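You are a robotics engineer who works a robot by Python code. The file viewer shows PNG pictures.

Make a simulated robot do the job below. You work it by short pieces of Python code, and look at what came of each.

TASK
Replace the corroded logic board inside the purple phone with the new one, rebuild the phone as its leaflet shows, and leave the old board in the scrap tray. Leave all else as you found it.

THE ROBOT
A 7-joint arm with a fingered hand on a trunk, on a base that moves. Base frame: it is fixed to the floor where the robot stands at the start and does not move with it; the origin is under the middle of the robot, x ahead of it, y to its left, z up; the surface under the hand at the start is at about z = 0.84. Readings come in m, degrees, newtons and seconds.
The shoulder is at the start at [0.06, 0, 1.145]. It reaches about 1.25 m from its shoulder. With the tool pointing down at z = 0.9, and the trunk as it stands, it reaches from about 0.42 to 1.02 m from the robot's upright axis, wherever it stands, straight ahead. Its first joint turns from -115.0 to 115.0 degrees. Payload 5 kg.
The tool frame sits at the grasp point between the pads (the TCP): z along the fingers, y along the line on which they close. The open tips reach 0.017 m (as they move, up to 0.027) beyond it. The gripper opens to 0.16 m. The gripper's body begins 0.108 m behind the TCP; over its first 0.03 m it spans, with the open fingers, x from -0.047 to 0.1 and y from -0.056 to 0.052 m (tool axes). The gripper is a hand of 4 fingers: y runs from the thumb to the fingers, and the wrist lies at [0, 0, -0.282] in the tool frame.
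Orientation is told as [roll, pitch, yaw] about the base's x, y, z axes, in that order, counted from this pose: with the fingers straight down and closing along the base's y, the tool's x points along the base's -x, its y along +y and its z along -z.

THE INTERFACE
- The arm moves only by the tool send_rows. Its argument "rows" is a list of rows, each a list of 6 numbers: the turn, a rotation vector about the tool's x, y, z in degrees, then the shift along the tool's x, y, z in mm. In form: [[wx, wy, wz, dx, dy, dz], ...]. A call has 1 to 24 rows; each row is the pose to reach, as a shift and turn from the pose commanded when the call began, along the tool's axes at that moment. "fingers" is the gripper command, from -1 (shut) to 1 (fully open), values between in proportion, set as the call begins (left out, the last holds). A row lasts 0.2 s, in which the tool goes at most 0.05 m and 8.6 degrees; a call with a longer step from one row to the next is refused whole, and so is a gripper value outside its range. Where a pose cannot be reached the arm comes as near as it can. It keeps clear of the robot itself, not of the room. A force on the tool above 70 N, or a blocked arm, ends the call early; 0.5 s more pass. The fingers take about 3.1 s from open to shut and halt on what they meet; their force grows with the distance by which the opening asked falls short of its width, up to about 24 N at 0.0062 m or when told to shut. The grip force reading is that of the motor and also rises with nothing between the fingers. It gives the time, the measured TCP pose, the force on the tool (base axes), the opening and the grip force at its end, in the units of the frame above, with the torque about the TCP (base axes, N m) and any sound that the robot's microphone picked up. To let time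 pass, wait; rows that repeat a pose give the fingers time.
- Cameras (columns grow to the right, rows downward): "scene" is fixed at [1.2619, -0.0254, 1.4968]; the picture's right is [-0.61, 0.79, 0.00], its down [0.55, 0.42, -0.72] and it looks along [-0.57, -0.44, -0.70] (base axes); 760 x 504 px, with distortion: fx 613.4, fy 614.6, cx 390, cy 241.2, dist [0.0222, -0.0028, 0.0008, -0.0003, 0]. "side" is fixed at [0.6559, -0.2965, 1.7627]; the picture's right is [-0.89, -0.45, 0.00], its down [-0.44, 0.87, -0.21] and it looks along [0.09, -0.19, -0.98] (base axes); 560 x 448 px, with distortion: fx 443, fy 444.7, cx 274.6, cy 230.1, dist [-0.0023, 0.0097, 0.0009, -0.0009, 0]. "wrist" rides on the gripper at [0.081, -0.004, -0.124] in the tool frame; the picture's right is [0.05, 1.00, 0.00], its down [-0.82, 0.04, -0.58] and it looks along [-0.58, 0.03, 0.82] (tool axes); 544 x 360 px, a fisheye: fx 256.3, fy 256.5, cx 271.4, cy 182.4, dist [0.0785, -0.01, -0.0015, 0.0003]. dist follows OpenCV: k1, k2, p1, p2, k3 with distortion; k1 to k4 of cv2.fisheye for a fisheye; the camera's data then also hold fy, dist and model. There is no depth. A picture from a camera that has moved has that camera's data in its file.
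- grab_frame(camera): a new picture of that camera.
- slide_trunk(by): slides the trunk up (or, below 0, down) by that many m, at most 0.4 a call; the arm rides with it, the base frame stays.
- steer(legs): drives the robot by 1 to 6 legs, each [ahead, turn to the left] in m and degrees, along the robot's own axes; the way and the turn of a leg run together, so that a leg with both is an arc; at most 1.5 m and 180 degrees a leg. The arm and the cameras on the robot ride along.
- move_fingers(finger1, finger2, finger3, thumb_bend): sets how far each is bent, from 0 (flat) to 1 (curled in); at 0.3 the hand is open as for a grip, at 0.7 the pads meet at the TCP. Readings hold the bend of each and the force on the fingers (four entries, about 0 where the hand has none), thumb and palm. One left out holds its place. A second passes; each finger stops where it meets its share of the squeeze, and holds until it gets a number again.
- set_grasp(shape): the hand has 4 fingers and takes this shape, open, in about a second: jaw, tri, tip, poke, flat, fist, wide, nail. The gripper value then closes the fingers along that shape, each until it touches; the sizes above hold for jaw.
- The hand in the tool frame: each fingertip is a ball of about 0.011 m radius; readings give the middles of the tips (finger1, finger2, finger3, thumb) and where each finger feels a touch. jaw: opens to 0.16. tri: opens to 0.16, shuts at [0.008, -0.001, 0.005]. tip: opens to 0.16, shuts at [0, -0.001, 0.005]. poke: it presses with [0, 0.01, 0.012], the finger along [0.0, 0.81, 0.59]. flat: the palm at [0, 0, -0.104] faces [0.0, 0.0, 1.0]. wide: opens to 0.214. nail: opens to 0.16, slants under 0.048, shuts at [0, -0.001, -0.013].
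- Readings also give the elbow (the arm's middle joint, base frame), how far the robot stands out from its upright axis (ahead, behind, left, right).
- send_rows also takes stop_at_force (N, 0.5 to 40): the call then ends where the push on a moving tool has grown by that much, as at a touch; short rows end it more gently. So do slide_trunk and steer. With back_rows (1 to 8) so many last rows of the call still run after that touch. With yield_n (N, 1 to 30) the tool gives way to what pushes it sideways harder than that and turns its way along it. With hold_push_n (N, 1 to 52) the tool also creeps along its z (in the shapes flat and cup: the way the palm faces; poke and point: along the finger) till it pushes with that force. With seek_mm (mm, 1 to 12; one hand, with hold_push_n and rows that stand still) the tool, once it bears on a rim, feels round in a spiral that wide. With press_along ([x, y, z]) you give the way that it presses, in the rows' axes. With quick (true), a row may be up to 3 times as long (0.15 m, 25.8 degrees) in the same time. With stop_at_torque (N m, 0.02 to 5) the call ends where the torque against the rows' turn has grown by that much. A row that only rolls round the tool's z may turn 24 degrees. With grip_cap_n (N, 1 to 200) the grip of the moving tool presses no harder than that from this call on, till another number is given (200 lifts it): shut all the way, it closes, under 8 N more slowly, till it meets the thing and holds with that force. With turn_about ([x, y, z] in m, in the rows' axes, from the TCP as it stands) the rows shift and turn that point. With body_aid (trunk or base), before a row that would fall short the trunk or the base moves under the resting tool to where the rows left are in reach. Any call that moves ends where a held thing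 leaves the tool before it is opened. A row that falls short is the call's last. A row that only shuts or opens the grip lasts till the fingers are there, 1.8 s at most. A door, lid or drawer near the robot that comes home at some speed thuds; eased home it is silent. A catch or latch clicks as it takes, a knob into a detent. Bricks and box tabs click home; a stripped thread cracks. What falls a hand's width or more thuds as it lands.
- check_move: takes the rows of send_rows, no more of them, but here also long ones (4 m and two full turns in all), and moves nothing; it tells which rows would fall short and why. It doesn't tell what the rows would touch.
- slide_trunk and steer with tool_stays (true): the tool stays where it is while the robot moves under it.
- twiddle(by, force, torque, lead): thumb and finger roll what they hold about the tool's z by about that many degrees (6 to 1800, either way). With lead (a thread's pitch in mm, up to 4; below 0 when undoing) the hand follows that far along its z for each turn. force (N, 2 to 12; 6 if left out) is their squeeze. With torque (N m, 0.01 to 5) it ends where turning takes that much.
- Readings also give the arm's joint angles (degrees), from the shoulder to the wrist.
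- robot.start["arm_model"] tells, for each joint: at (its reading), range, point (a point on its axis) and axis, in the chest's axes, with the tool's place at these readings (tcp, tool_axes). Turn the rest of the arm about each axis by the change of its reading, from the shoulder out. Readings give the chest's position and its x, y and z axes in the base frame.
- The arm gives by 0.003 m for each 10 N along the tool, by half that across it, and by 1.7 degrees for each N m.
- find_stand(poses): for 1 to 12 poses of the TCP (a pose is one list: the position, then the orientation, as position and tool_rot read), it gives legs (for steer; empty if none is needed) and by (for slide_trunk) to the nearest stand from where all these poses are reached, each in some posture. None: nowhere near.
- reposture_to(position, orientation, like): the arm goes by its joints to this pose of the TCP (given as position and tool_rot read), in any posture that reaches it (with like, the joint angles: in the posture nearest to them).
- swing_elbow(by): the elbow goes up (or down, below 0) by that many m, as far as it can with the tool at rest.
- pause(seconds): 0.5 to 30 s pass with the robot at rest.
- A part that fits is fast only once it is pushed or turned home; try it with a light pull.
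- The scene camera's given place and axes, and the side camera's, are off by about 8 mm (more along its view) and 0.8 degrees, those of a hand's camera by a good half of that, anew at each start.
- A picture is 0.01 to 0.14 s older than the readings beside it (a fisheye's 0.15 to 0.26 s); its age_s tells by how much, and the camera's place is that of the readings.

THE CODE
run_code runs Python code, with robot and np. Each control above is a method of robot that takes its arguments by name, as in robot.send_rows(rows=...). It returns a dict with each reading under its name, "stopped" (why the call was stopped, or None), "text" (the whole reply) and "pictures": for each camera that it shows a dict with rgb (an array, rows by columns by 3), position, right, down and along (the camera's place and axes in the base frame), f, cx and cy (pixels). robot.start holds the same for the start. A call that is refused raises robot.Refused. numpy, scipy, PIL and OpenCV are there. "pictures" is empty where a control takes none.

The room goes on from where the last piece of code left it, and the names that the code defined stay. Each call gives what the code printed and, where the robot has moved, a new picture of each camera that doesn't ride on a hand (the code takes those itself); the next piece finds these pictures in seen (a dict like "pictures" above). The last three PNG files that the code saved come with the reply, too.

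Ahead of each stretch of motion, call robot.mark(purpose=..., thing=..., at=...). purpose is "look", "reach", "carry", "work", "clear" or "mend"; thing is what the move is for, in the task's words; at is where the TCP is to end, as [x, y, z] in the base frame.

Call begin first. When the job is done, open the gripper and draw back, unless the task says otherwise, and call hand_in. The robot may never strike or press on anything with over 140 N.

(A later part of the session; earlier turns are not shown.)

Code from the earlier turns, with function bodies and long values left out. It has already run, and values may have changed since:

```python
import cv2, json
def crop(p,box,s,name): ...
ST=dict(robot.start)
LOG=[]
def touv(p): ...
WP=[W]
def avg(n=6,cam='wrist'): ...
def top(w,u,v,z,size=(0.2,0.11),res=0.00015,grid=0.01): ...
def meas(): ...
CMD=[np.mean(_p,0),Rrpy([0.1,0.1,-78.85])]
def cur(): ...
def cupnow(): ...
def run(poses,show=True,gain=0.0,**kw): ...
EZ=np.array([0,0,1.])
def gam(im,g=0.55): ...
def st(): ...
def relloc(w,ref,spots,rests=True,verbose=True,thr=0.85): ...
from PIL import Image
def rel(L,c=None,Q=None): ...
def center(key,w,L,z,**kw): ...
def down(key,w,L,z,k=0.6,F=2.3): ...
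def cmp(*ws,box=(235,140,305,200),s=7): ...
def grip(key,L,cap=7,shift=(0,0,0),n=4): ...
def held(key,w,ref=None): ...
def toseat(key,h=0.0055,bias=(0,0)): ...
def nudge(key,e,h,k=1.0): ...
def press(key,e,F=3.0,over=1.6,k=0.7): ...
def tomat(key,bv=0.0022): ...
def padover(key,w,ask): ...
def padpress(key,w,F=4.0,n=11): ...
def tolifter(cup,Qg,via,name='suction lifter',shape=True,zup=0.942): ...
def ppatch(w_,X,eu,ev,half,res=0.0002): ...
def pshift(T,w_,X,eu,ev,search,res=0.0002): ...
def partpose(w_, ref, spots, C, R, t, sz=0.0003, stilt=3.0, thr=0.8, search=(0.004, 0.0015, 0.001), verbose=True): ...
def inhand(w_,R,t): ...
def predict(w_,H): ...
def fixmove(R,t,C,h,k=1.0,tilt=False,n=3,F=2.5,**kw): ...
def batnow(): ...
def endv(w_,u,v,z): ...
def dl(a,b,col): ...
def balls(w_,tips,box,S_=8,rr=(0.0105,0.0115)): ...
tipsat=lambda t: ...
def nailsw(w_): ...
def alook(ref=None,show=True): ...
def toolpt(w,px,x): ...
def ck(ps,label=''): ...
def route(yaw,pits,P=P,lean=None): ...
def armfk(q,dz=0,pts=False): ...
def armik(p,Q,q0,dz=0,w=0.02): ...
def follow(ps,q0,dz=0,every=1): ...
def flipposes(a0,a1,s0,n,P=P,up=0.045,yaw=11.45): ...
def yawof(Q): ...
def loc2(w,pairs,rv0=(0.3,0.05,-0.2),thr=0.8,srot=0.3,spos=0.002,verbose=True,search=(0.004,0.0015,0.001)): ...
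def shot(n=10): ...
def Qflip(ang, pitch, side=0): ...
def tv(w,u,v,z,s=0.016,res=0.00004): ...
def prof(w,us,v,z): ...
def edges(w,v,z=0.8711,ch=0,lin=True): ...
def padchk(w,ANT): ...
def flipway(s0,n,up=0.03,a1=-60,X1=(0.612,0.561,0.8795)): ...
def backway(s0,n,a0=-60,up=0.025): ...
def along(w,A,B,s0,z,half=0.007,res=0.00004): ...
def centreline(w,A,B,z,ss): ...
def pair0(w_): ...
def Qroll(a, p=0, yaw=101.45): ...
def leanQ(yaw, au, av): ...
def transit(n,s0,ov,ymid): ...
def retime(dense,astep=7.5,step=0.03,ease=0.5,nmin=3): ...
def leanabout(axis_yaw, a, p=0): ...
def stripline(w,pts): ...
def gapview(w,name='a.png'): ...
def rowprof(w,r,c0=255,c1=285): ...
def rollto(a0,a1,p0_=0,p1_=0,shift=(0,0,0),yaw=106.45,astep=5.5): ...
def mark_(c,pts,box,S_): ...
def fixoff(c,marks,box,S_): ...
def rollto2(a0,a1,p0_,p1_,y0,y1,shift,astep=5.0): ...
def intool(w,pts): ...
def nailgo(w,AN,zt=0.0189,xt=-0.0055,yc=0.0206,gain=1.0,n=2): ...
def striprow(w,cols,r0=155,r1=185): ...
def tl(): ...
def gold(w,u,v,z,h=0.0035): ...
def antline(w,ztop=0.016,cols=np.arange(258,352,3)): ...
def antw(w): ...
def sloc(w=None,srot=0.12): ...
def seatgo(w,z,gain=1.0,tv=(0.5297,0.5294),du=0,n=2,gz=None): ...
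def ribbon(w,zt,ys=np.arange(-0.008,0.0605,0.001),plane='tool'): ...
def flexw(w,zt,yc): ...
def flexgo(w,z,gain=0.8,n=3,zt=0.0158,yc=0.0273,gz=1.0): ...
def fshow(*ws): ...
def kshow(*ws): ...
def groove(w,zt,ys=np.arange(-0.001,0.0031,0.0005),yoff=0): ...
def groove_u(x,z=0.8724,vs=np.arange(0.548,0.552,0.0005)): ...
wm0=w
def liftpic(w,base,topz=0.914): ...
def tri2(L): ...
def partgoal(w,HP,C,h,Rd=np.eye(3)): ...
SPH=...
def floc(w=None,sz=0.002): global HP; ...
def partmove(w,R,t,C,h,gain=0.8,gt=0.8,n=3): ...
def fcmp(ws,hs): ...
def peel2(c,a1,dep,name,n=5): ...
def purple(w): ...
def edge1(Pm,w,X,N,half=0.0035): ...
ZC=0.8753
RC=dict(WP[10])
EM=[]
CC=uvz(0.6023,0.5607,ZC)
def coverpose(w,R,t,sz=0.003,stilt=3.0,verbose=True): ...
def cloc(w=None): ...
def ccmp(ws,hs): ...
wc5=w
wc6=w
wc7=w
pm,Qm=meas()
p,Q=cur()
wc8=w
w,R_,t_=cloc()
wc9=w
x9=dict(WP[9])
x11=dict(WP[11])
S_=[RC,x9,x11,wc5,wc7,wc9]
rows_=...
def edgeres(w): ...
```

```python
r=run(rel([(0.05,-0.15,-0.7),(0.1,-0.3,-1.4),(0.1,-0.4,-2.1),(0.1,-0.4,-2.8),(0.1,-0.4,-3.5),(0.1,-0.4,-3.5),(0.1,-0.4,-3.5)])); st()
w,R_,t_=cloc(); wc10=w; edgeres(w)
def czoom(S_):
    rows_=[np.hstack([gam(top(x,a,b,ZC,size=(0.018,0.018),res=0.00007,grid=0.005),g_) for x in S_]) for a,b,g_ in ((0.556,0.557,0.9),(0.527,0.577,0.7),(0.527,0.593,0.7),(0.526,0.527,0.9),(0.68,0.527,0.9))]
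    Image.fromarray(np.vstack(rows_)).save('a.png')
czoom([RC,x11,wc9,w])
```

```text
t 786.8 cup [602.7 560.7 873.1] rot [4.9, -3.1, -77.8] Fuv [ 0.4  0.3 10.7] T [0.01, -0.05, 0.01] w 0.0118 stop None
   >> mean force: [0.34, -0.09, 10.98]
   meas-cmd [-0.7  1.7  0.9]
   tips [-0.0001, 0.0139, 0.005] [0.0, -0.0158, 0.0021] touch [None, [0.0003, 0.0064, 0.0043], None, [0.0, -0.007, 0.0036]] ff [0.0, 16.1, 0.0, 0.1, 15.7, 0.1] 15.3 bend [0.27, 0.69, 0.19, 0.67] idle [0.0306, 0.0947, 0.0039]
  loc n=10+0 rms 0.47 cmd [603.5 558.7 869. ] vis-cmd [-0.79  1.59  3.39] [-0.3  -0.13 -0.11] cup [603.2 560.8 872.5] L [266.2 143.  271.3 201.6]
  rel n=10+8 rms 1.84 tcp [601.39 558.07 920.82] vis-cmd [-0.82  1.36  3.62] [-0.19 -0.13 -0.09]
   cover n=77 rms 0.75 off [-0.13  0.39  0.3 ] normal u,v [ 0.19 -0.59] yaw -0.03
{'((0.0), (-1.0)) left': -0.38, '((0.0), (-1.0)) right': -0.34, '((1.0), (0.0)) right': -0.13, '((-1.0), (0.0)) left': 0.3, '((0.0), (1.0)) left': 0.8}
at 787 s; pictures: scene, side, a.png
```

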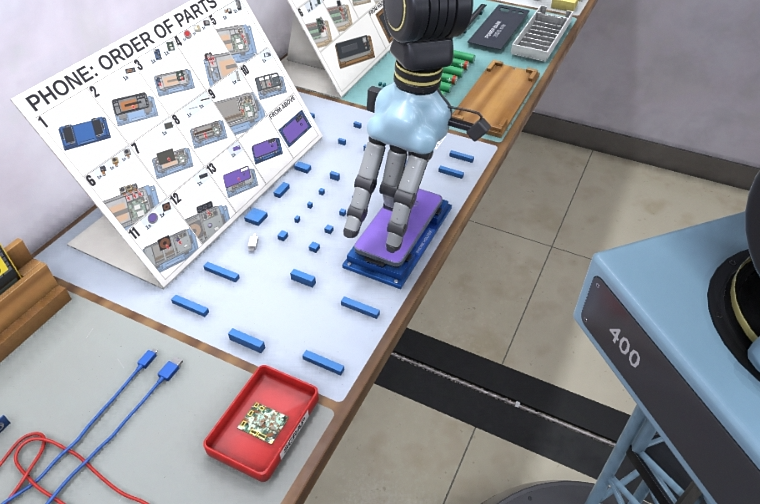

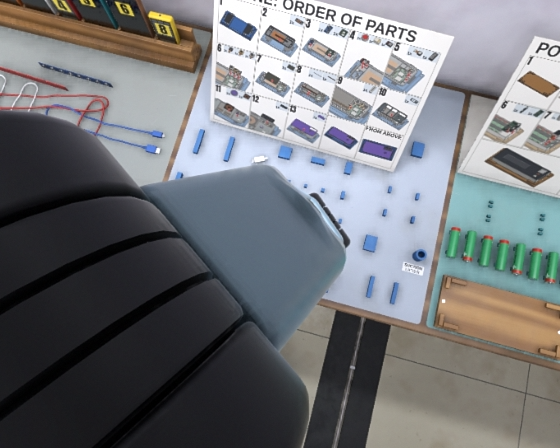

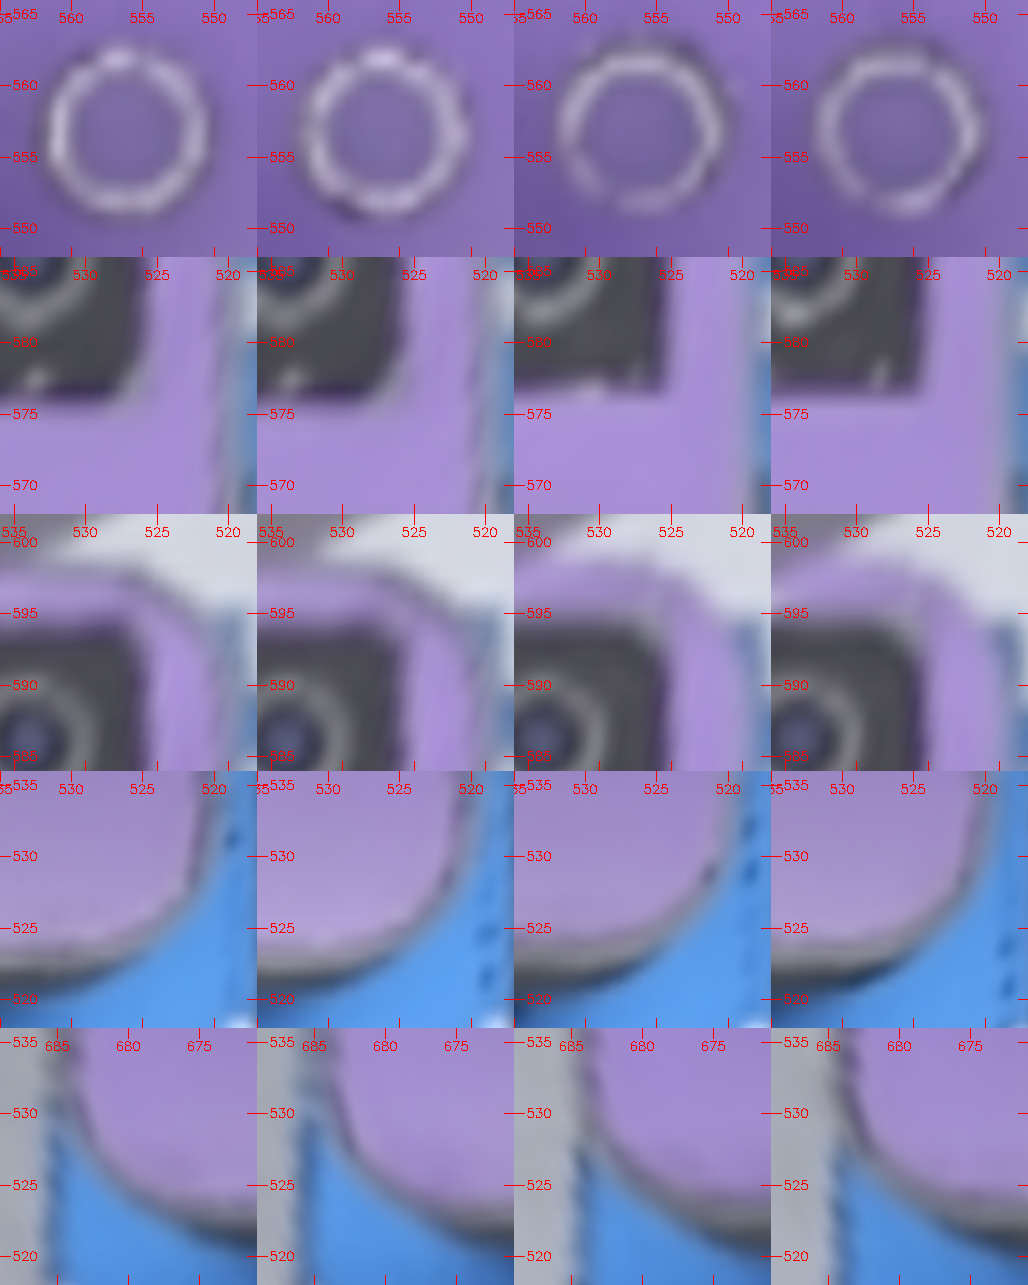

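```python
robot.mark(purpose='mend',thing='back cover',at=list(cur()[0]+EZ*0.006))
r=run(rel([(0,0,1.5),(0,0,3.2),(0,0,4.8),(0,0,6.0),(0,0,6.0),(0,0,6.0)])); st()
w,R_,t_=cloc(); wc11=w; edgeres(w)
```

```text
t 788.1 cup [602.  559.4 874.1] rot [4.9, -3.0, -77.9] Fuv [-0.3 -2.   1.1] T [-0.01, 0.0, 0.0] w 0.0119 stop None
   >> mean force: [-0.32, 0.0, -0.17]
   meas-cmd [-1.4  0.8 -1.2]
   tips [-0.0001, 0.0139, 0.005] [-0.0008, -0.0165, 0.0034] touch [None, [0.0001, 0.0065, 0.0058], None, [0.0, -0.0061, 0.0049]] ff [0.0, 13.7, 0.1, 0.0, 13.6, 0.0] 15.8 bend [0.27, 0.69, 0.19, 0.67] idle [0.0306, 0.0947, 0.0039]
  loc n=10+0 rms 0.44 cmd [603.5 558.7 875. ] vis-cmd [-0.49  0.94 -0.63] [-0.22 -0.15 -0.13] cup [602.9 559.9 874.4] L [265.4 142.5 271.  200.3]
  rel n=10+7 rms 0.76 tcp [601.56 557.25 922.88] vis-cmd [-0.64  0.54 -0.32] [-0.14 -0.19 -0.08]
   cover n=77 rms 0.69 off [-0.42 -0.3   1.32] normal u,v [0.18 0.02] yaw -0.00
{'((0.0), (-1.0)) left': -0.18, '((0.0), (-1.0)) right': -0.11, '((1.0), (0.0)) right': 0.21, '((-1.0), (0.0)) left': 1.01, '((0.0), (1.0)) left': 0.62}
at 788 s; pictures: scene, side
```

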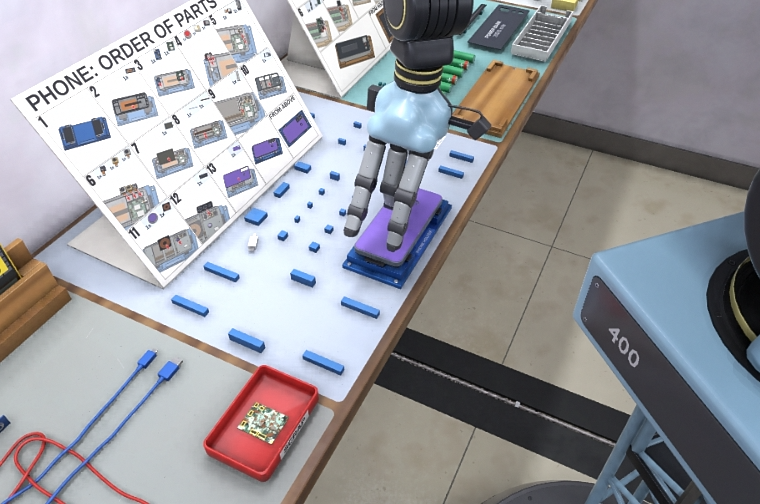

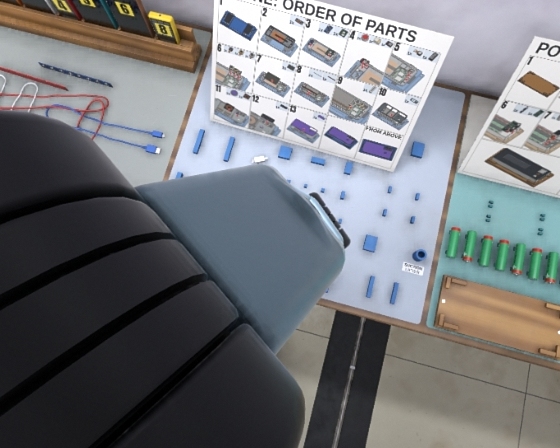

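```python
r=run(rel([(0.4,0,0),(0.7,0.05,-0.2),(0.7,0.05,-0.6),(0.7,0.05,-0.6),(0.7,0.05,-0.6)])); st()
w,R_,t_=cloc(); wc12=w; edgeres(w)
```

```text
t 789.2 cup [602.2 559.6 874. ] rot [4.9, -3.0, -77.9] Fuv [ 1.1 -0.7 -0.2] T [0.03, 0.02, 0.0] w 0.0119 stop None
   >> mean force: [0.17, 0.01, -0.41]
   meas-cmd [-2.   0.6 -0.4]
   tips [-0.0001, 0.0139, 0.005] [-0.0008, -0.0165, 0.0034] touch [None, [0.0004, 0.0067, 0.0051], None, [-0.0003, -0.0056, 0.0036]] ff [0.1, 13.7, 0.0, 0.0, 13.6, 0.0] 15.8 bend [0.27, 0.69, 0.19, 0.67] idle [0.0306, 0.0947, 0.0039]
  loc n=10+0 rms 0.29 cmd [604.2 558.8 874.4] vis-cmd [-1.05  1.07 -0.05] [-0.23 -0.14 -0.12] cup [602.9 559.9 874.4] L [265.2 142.4 271.  200.3]
  rel n=10+7 rms 0.87 tcp [601.7  557.54 922.82] vis-cmd [-1.21  0.78  0.22] [-0.13 -0.16 -0.06]
   cover n=77 rms 0.67 off [-0.16 -0.14  1.24] normal u,v [0.28 0.04] yaw -0.02
{'((0.0), (-1.0)) left': -0.35, '((0.0), (-1.0)) right': -0.27, '((1.0), (0.0)) right': 0.31, '((-1.0), (0.0)) left': 0.81, '((0.0), (1.0)) left': 0.78}
at 789 s; pictures: scene, side
```

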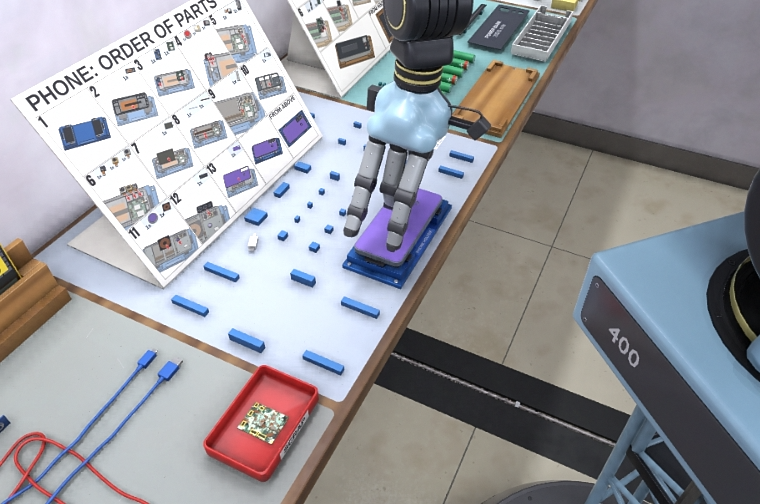

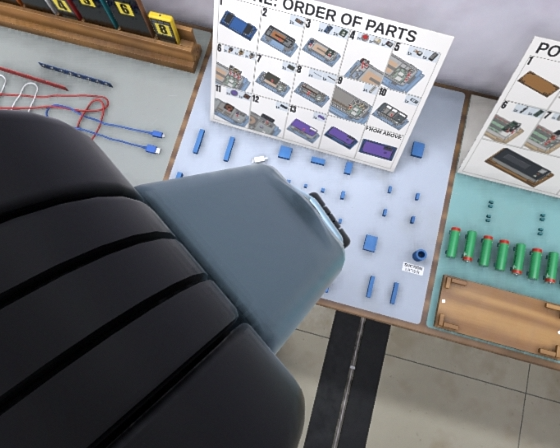

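```python
robot.mark(purpose='work',thing='back cover',at=list(cur()[0]-EZ*0.002))
r=run(rel([(0.1,0,-0.5),(0.1,-0.05,-1.1),(0.1,-0.05,-1.1),(0.1,-0.05,-1.1)])); st()
w,R_,t_=cloc(); wc13=w; edgeres(w)
```

```text
t 790.2 cup [602.2 559.6 873.9] rot [4.9, -3.0, -77.9] Fuv [ 1.1  0.3 -0.2] T [0.01, 0.0, 0.04] w 0.0119 stop None
   >> mean force: [-0.07, 0.21, -0.32]
   meas-cmd [-2.1  0.7  0.6]
   tips [-0.0001, 0.0139, 0.005] [-0.0008, -0.0165, 0.0034] touch [None, [-0.0003, 0.0058, 0.0047], None, [0.0003, -0.0058, 0.0039]] ff [0.0, 13.9, 0.0, 0.0, 13.7, 0.0] 16.1 bend [0.27, 0.69, 0.19, 0.67] idle [0.0306, 0.0947, 0.0039]
  loc n=10+0 rms 0.28 cmd [604.3 558.7 873.3] vis-cmd [-1.13  1.09  1.05] [-0.22 -0.14 -0.12] cup [603.1 559.9 874.4] L [265.5 142.4 271.  200.3]
  rel n=10+7 rms 0.86 tcp [601.73 557.48 922.84] vis-cmd [-1.28  0.77  1.34] [-0.13 -0.17 -0.06]
   cover n=77 rms 0.73 off [-0.18 -0.14  1.24] normal u,v [0.27 0.01] yaw -0.04
{'((0.0), (-1.0)) left': -0.31, '((0.0), (-1.0)) right': -0.26, '((1.0), (0.0)) right': 0.3, '((-1.0), (0.0)) left': 0.79, '((0.0), (1.0)) left': 0.76}
at 790 s; pictures: scene, side
```

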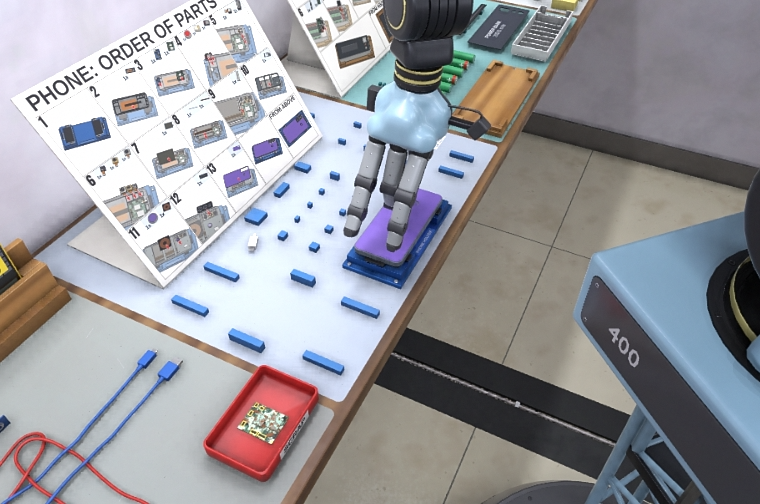

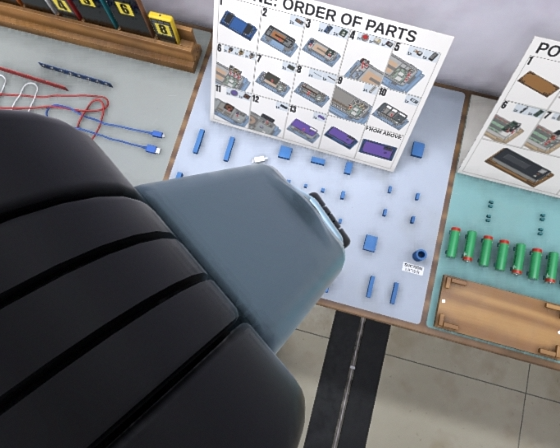

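```python
r=run(rel([(0,0,-0.6),(0,0,-1.2),(0,0,-1.8),(0,0,-1.8),(0,0,-1.8)])); st()
w,R_,t_=cloc(); wc14=w; edgeres(w); czoom([RC,x11,wc10,w])
```

```text
t 791.3 cup [603.2 559.9 872.2] rot [4.9, -3.0, -77.9] Fuv [0.1 0.  2.6] T [0.0, 0.0, -0.02] w 0.0119 stop None
   >> mean force: [-0.22, -0.03, 2.87]
   meas-cmd [-1.   1.  -0.1]
   tips [-0.0001, 0.0139, 0.005] [-0.0008, -0.0165, 0.0034] touch [None, [-0.0007, 0.0059, 0.0053], None, [-0.0004, -0.0062, 0.0037]] ff [0.0, 14.1, 0.0, 0.0, 14.1, 0.0] 15.9 bend [0.27, 0.69, 0.19, 0.67] idle [0.0306, 0.0947, 0.0039]
  loc n=10+0 rms 0.58 cmd [604.3 558.7 871.5] vis-cmd [-1.16  1.44  1.13] [-0.25 -0.12 -0.14] cup [603.2 560.1 872.7] L [265.6 142.2 271.  200.8]
  rel n=10+8 rms 1.21 tcp [601.73 557.92 921.17] vis-cmd [-1.27  1.21  1.47] [-0.12 -0.13 -0.09]
   cover n=77 rms 0.88 off [-0.16 -0.03 -0.09] normal u,v [-0.04  0.22] yaw 0.04
{'((0.0), (-1.0)) left': -0.03, '((0.0), (-1.0)) right': 0.07, '((1.0), (0.0)) right': -0.16, '((-1.0), (0.0)) left': 0.13, '((0.0), (1.0)) left': -0.1}
at 791 s; pictures: scene, side, a.png
```

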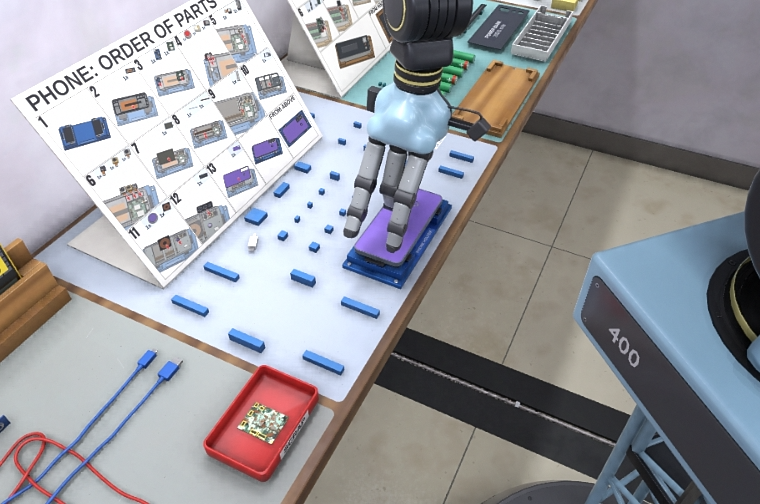

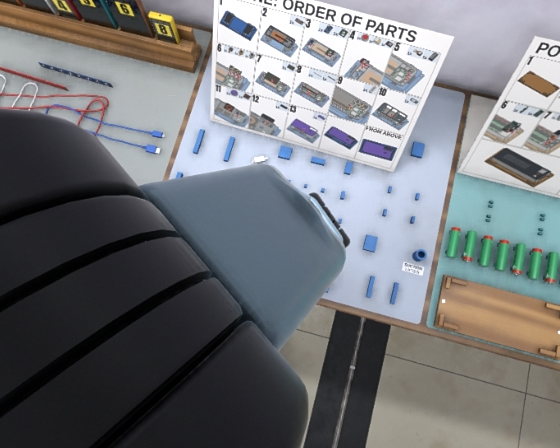

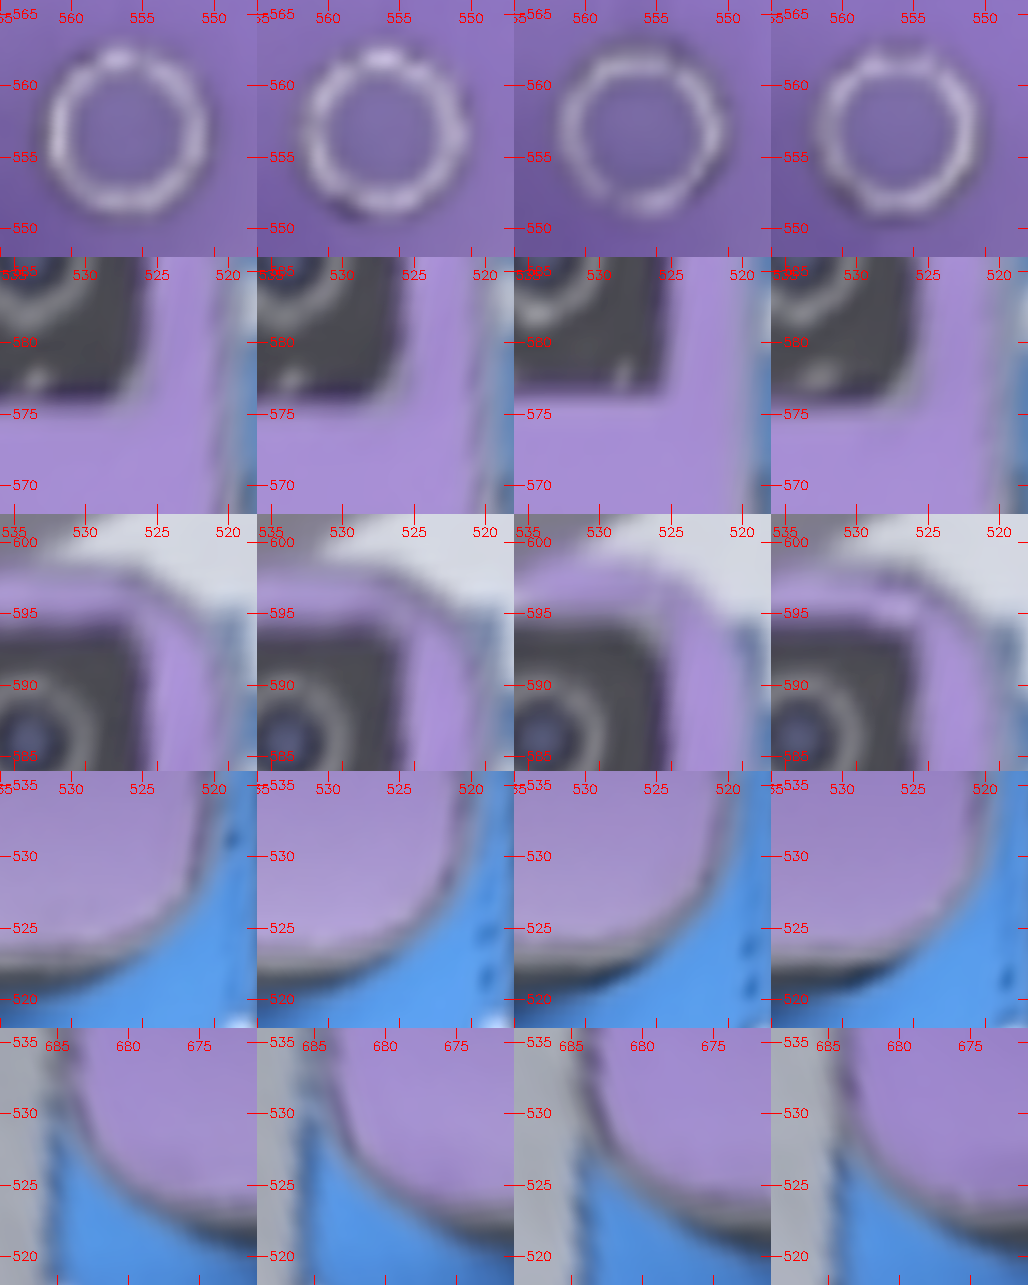

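```python
r=run(rel([(0,0,-0.6*k) for k in range(1,8)]),stop_at_force=9.0); st()
w,R_,t_=cloc(); wc15=w; edgeres(w)
```

```text
t 793.5 cup [603.1 560.3 872. ] rot [4.9, -3.0, -77.9] Fuv [-0.6 -0.   2.8] T [-0.01, 0.0, 0.03] w 0.012 stop stopped in row 7: the force on the tool changed by as much as was asked; the commanded pose now lies on the row's line, as far along as the tool got
   >> stopped in row 7: the force on the tool changed by as much as was asked; the commanded pose now lies on the row's line, as far along as the tool got
   tips [-0.0001, 0.0139, 0.005] [-0.0008, -0.0165, 0.0034] touch [None, [-0.0009, 0.0061, 0.0056], None, [-0.0005, -0.0055, 0.0038]] ff [0.0, 14.8, 0.1, 0.0, 14.8, 0.0] 16.1 bend [0.27, 0.69, 0.19, 0.67] idle [0.0301, 0.094, 0.0038]
  loc n=10+0 rms 0.57 cmd [604.3 558.7 872. ] vis-cmd [-1.16  1.85  0.31] [-0.25 -0.12 -0.11] cup [603.2 560.7 872.4] L [265.6 142.5 271.  201.2]
  rel n=10+7 rms 0.59 tcp [601.7  558.32 920.89] vis-cmd [-1.3   1.62  0.69] [-0.12 -0.15 -0.08]
   cover n=77 rms 0.87 off [-0.27  0.27 -0.11] normal u,v [0.02 0.03] yaw 0.14
{'((0.0), (-1.0)) left': -0.34, '((0.0), (-1.0)) right': -0.17, '((1.0), (0.0)) right': -0.34, '((-1.0), (0.0)) left': 0.25, '((0.0), (1.0)) left': 0.33}
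at 793 s; pictures: scene, side
```

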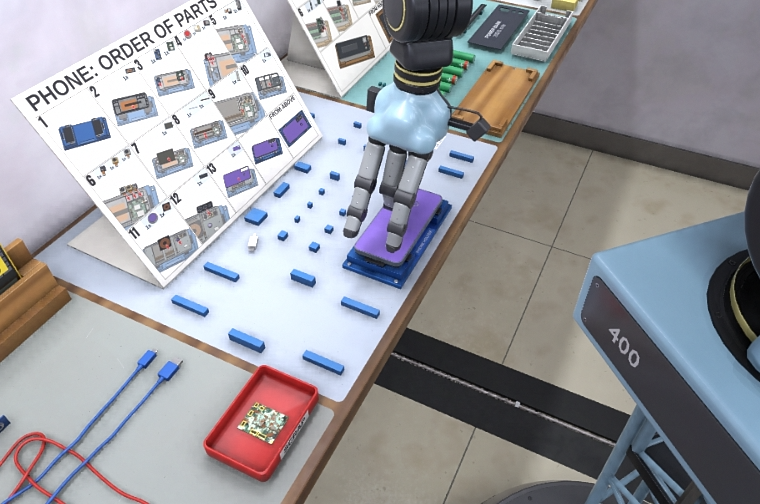

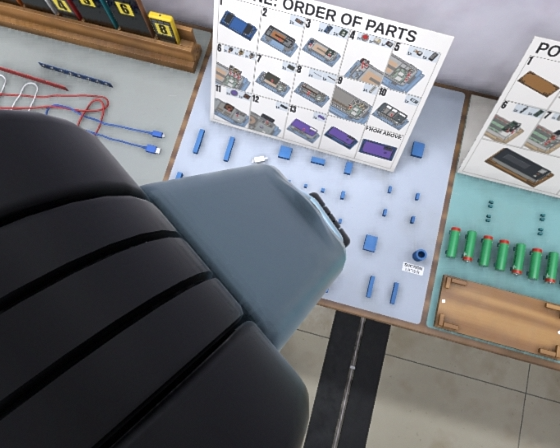

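```python
r=run(rel([(0,-0.1,0.6),(0,-0.2,1.2),(0,-0.2,1.7),(0,-0.2,2.1),(0,-0.2,2.1),(0,-0.2,2.1)])); st()
w,R_,t_=cloc(); wc16=w; edgeres(w)
```

```text
t 794.7 cup [603.5 559.8 873.2] rot [4.9, -3.0, -77.9] Fuv [-0.2  0.5  0.3] T [0.01, 0.0, -0.01] w 0.012 stop None
   >> mean force: [0.27, 0.29, 0.92]
   meas-cmd [-0.8  1.  -0.9]
   tips [-0.0001, 0.0139, 0.005] [-0.0008, -0.0165, 0.0034] touch [None, [0.0001, 0.0068, 0.0054], None, [0.0, -0.006, 0.0047]] ff [0.0, 14.3, 0.0, 0.0, 14.3, 0.0] 15.9 bend [0.27, 0.69, 0.19, 0.67] idle [0.0301, 0.094, 0.0038]
  loc n=10+0 rms 0.51 cmd [604.3 558.5 874.1] vis-cmd [-0.58  0.84 -0.2 ] [-0.2  -0.09 -0.14] cup [603.6 559.7 873.9] L [265.4 142.6 270.8 200.6]
  rel n=10+7 rms 0.45 tcp [602.21 557.15 922.32] vis-cmd [-0.79  0.65  0.02] [-0.11 -0.12 -0.08]
   cover n=77 rms 0.72 off [ 0.28 -0.39  0.97] normal u,v [0.13 0.15] yaw 0.05
{'((0.0), (-1.0)) left': -0.01, '((0.0), (-1.0)) right': 0.1, '((1.0), (0.0)) right': 0.7, '((-1.0), (0.0)) left': 0.2, '((0.0), (1.0)) left': 0.39}
at 795 s; pictures: scene, side
```

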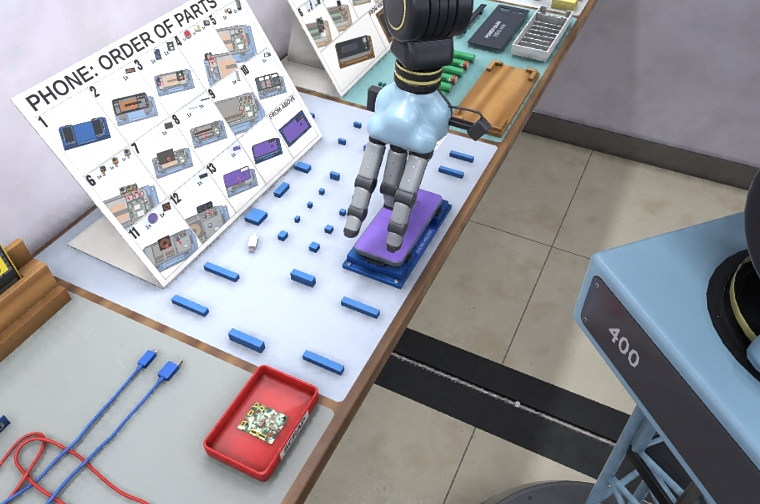

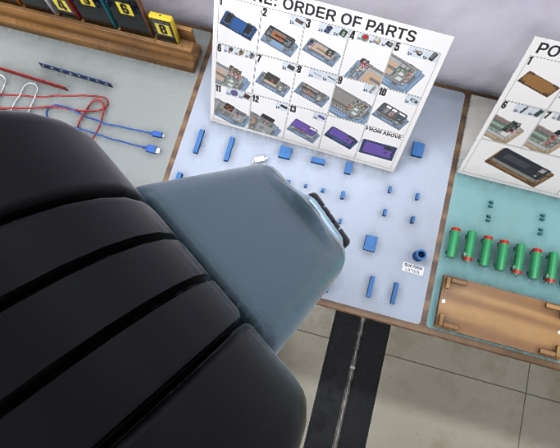

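```python
for i in list(range(205,220))+list(range(271,279)):
    l=LOG[i]; h=[x for x in l['text'].split('\n') if x.startswith('heard')]
    print(i,l['clock'],(touv(np.array(l['position']))*1000).round(1),l['tool_rot'],'F',touv(np.array(l['force'])).round(1),(l.get('stopped') or '')[:18],h)
for i in range(8,15):
    l=LOG[i]; h=[x for x in l['text'].split('\n') if x.startswith('heard')]
    print(i,l['clock'],(touv(np.array(l['position']))*1000).round(1),l['tool_rot'],'F',touv(np.array(l['force'])).round(1),(l.get('stopped') or '')[:18],h)
s=avg(10,'side'); sc=avg(10,'scene')
crop(sc,(140,90,330,290),7,'a.png')
im=Image.fromarray(gam(wm0['rgb'],1.0)).crop((30,230,330,360)).rotate(180).resize((1500,650),Image.LANCZOS); im.save('b.png')
```

```text
205 418.5 [553.8 561.4 922.1] [3.2, -0.1, 108.2] F [ 0.2  0.1 -0.8]  []
206 420.6 [552.2 559.  917.9] [3.1, 0.0, 107.7] F [ 0.2 -0.7  1.2] stopped in row 8:  []
207 421.6 [552.2 559.5 917.6] [3.1, 0.0, 107.7] F [-0.2 -0.9  5.6]  []
208 422.7 [550.4 560.7 917.4] [3.2, 0.1, 107.7] F [ 0.2  0.7 11.4]  []
209 424.4 [552.2 559.7 919.8] [3.1, 0.0, 107.7] F [ 0.3 -0.  -0.5]  []
210 426.1 [550.9 560.9 918.4] [3.1, 0.0, 107.7] F [ 0.2 -0.4  8. ]  []
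211 427.5 [550.  560.2 917.6] [3.5, 0.3, 107.8] F [-1.5  1.2 21.5]  []
212 428.4 [552.3 560.4 917.9] [3.4, 0.2, 107.8] F [0.  1.3 6.1]  []
213 431.0 [540.4 559.7 918.3] [-10.5, 1.7, 107.7] F [-1.3 -0.4  5.4]  []
214 432.1 [539.2 561.1 923.1] [-10.6, 1.7, 107.8] F [-0.1  0.6  0.1]  []
215 434.3 [548.3 539.6 926.5] [6.1, 0.0, 101.8] F [-0.2  0.1  0.2]  []
216 436.9 [548.9 538.7 917. ] [6.1, 0.0, 101.8] F [0.5 0.5 0.7] stopped in row 11: ['heard: snap']
217 438.5 [547.9 538.3 918.7] [6.0, 0.0, 101.8] F [ 1.  -0.2 -1.8]  []
218 440.5 [562.7 538.8 917. ] [21.3, 0.0, 101.7] F [-0.6  0.3  3. ]  []
219 441.3 [561.5 538.9 923.3] [21.3, 0.0, 101.7] F [ 0.1 -0.5  0.9]  []
271 546.9 [820.  759.9 903.4] [3.3, -0.3, 101.2] F [-0.1 -0.5 -0.4]  []
272 550.1 [819.7 759.7 911.5] [3.3, -0.3, 101.2] F [-0.6  0.4 -0.9]  []
273 554.5 [616.3 562.2 928. ] [3.0, -0.4, 97.5] F [ 0.7 -0.4 -0.8]  []
274 555.5 [613.6 564.2 924.1] [3.2, -0.3, 97.5] F [ 0.3 -0.  -0.6]  []
275 556.6 [615.3 563.6 920.3] [3.2, -0.3, 97.5] F [ 0.3 -0.5 -0.8]  []
276 559.1 [615.4 564.8 918.5] [3.2, -0.3, 97.5] F [-0.2 -0.9  1. ] stopped in row 10: ['heard: snap']
277 560.1 [616.  564.4 919. ] [3.2, -0.3, 97.5] F [ 0.  -0.7 -2.9]  []
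278 561.9 [626.9 562.  917.9] [18.2, 0.9, 97.3] F [0.2 0.  3.8]  []
8 34.8 [340.4 634.5 892.7] [0.2, 0.1, -78.9] F [ 0.4 -0.   0.2]  []
9 36.4 [339.2 634.5 935.9] [0.1, 0.1, -78.9] F [-1.1 -0.   1. ]  []
10 39.4 [602.1 557.  929.5] [2.6, -1.7, -78.3] F [ 0.4 -0.4  0.5]  []
11 41.4 [602.3 557.7 923.9] [2.6, -1.7, -78.3] F [-0.3  0.   0.1] stopped in row 7:  []
12 42.2 [602.4 559.  923.9] [1.9, -1.5, -79.0] F [-0.2 -0.4 -5. ]  []
13 44.0 [601.5 557.7 932.8] [1.9, -1.5, -79.0] F [ 0.6  0.  -0.2]  ['heard: pop']
14 47.3 [804.6 547.8 906. ] [1.9, -1.5, -79.0] F [ 0.4 -0.3  0. ]  []
at 795 s; pictures: a.png, b.png
```

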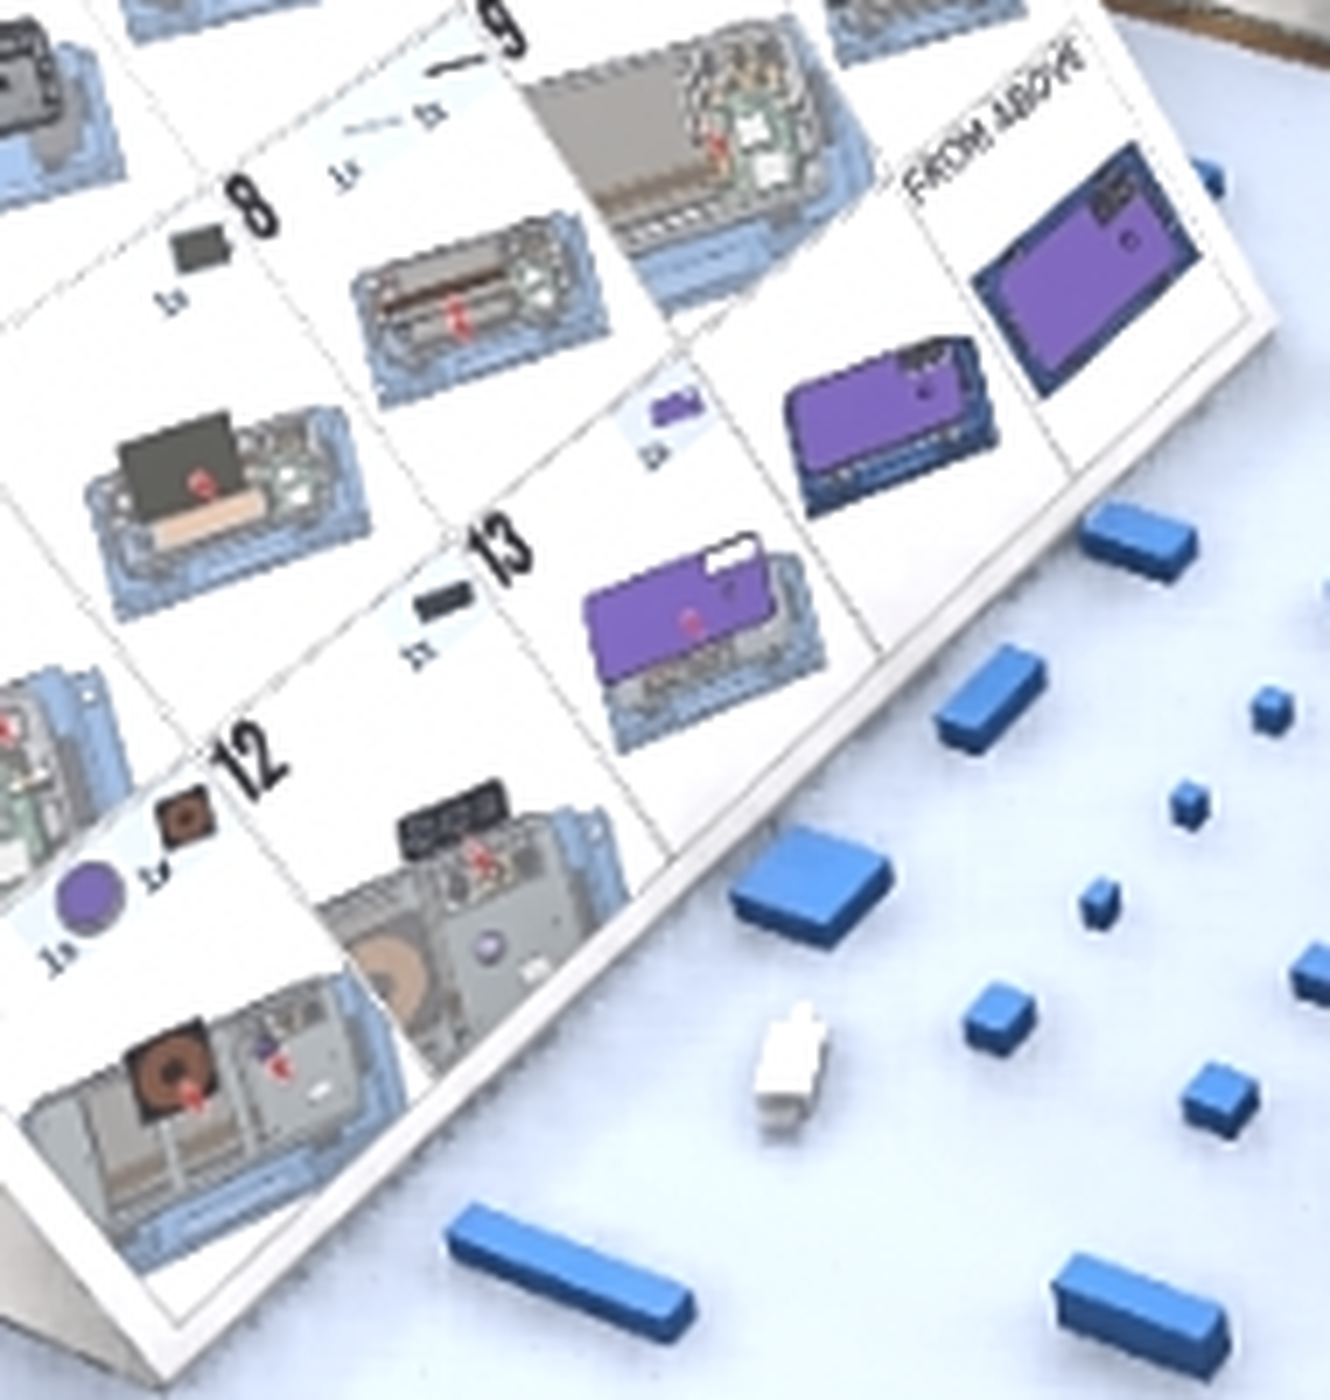

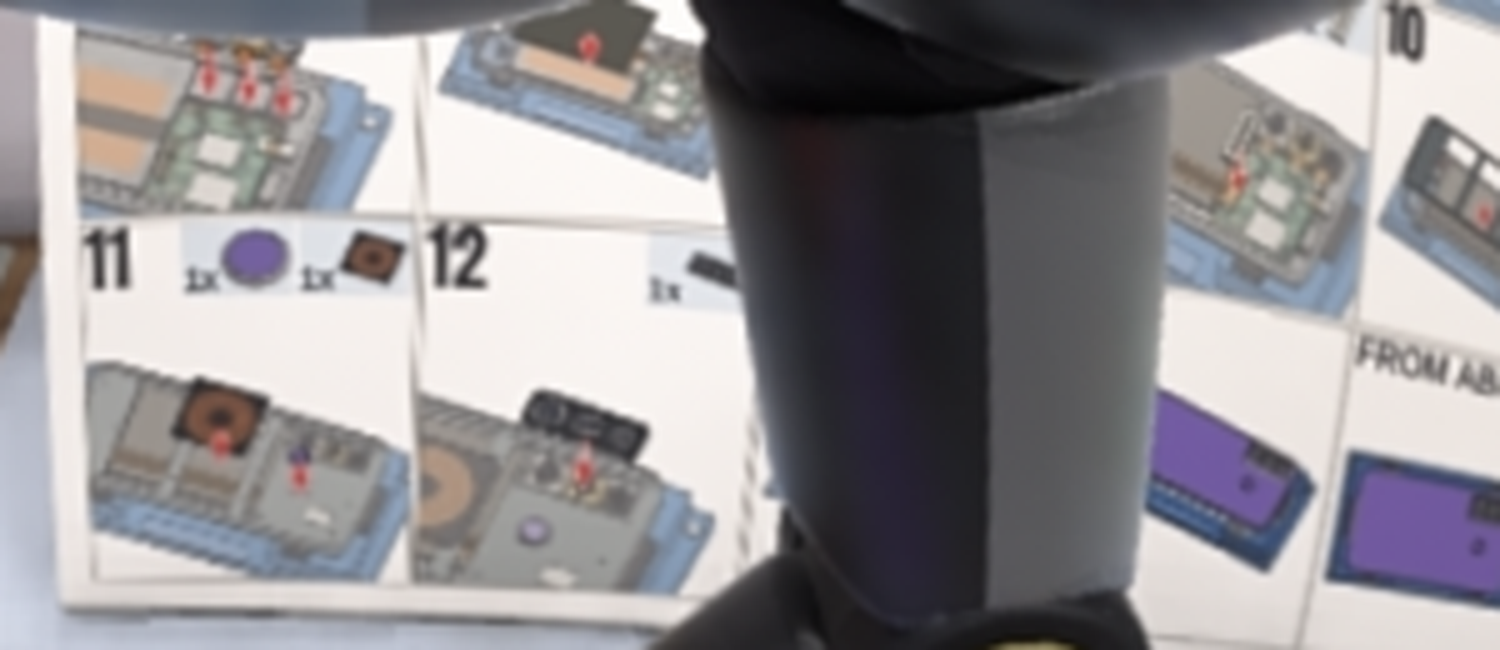

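```python
import inspect
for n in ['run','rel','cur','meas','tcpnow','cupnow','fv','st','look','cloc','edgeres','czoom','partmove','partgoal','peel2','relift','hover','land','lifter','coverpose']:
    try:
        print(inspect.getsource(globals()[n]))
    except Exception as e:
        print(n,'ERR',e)
```

```text
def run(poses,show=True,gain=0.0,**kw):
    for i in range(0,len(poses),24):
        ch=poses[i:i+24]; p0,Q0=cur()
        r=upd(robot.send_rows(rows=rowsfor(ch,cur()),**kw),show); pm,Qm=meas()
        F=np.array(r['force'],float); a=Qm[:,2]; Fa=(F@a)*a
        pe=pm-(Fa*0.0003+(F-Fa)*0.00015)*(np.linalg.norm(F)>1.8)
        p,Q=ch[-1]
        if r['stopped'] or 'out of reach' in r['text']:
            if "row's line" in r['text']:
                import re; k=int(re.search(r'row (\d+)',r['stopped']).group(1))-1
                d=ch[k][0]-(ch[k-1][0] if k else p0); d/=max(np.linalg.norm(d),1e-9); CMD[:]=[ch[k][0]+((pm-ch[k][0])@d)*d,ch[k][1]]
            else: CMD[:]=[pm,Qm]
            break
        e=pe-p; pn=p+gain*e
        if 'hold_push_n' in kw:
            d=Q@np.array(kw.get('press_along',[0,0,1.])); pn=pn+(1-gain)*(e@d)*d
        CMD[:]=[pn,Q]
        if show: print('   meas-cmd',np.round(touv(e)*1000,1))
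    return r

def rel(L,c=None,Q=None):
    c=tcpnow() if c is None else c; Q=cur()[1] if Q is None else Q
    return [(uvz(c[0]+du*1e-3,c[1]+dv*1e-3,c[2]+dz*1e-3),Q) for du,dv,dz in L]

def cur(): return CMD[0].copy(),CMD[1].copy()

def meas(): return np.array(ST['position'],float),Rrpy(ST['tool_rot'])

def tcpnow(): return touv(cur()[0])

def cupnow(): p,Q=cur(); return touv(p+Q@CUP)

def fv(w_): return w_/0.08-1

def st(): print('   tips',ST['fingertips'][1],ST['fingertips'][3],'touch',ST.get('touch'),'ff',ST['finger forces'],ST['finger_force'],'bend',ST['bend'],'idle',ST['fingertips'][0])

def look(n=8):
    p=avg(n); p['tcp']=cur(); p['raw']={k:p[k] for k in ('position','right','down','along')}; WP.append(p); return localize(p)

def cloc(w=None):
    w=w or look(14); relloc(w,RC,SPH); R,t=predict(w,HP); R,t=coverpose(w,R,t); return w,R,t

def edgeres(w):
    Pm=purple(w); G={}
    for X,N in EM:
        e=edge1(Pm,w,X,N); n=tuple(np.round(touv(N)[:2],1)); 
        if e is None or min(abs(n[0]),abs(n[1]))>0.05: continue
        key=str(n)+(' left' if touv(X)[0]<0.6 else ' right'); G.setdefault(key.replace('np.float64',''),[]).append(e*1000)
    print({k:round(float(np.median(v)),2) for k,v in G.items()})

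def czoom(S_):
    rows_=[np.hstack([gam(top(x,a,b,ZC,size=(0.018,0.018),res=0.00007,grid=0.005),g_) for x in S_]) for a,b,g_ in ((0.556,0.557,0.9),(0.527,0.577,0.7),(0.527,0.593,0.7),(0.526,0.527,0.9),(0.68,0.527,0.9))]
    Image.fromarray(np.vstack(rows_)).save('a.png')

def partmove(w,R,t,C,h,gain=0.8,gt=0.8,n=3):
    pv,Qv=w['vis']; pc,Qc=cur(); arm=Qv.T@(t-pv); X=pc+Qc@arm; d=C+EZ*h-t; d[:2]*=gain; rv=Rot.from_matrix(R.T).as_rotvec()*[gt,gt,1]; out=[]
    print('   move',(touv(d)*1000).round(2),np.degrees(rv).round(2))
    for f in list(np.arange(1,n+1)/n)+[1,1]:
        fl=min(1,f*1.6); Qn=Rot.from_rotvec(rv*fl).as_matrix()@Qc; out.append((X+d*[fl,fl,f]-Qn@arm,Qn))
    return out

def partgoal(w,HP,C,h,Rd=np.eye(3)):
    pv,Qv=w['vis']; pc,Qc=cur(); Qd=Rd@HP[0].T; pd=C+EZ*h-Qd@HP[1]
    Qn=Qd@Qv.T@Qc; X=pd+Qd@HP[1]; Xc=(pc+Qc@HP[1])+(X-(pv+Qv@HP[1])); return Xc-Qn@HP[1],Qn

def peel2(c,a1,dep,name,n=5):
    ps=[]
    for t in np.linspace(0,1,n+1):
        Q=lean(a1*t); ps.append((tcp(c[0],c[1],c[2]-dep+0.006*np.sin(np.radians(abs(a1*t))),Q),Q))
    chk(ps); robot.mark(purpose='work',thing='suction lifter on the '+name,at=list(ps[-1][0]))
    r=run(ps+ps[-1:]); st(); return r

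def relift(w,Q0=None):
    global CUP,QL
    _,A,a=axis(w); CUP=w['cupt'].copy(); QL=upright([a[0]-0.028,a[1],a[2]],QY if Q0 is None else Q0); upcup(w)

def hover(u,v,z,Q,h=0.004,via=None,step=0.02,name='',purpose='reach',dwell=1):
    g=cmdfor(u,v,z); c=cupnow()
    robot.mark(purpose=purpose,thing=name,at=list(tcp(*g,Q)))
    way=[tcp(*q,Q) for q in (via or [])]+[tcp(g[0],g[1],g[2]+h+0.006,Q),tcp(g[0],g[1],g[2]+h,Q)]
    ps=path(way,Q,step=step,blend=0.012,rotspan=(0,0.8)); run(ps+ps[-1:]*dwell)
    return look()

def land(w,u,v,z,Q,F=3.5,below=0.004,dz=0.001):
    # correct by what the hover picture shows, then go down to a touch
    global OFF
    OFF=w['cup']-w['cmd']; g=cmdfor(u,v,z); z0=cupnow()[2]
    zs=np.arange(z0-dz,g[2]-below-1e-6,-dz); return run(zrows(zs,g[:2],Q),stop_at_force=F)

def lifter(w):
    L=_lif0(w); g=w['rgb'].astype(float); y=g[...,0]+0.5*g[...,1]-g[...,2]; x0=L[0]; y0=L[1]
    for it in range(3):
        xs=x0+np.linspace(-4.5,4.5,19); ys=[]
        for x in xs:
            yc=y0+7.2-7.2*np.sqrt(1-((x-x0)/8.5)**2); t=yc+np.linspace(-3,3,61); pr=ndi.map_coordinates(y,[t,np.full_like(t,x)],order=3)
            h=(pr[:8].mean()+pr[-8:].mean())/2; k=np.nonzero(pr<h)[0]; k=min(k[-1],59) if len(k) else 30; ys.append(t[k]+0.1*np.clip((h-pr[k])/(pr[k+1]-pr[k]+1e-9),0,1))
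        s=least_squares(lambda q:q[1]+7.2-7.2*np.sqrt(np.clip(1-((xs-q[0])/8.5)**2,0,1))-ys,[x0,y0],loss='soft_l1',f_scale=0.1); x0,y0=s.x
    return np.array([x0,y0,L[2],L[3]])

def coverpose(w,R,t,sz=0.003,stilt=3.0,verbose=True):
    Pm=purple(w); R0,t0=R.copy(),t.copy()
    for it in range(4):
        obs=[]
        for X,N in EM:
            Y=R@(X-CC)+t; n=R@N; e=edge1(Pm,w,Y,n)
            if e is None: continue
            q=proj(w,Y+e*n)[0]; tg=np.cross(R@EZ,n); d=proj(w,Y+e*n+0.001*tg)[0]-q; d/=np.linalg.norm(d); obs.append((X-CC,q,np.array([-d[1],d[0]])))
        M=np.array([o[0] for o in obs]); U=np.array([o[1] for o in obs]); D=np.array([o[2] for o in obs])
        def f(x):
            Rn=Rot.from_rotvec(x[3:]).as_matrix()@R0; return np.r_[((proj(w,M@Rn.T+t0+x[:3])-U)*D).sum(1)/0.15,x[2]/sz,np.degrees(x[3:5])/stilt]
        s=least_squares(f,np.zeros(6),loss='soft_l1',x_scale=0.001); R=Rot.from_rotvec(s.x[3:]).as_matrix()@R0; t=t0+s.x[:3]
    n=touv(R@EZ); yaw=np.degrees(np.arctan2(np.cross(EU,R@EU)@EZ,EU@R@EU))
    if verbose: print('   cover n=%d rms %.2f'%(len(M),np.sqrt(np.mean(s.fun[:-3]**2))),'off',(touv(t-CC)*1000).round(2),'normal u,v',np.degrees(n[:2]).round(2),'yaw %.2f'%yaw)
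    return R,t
at 795 s; pictures: none, as the robot has not moved
```

```python
w,R,t=cloc()
Image.fromarray(cv2.resize(w['rgb'].astype(np.uint8),None,fx=2,fy=2,interpolation=cv2.INTER_CUBIC)).save('a.png')
s=avg(8,'scene'); Image.fromarray(cv2.resize(np.clip(s['rgb'],0,255).astype(np.uint8),None,fx=2,fy=2,interpolation=cv2.INTER_CUBIC)).save('b.png')
s2=avg(8,'side'); Image.fromarray(cv2.resize(np.clip(s2['rgb'],0,255).astype(np.uint8),None,fx=2,fy=2,interpolation=cv2.INTER_CUBIC)).save('c.png')
print(ST['force'],ST['position'],ST['tool_rot'],ST['opening'])
print(len(WP), len(LOG))
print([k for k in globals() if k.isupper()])
```

```text
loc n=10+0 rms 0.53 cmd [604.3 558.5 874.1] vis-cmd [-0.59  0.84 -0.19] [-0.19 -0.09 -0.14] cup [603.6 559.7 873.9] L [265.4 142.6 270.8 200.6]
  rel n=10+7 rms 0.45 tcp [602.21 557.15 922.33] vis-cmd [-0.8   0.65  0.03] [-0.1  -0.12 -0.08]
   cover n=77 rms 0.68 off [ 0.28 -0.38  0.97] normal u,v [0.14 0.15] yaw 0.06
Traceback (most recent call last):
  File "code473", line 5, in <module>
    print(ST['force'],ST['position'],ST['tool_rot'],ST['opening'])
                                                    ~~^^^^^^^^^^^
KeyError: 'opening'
at 795 s; pictures: a.png, b.png, c.png
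```

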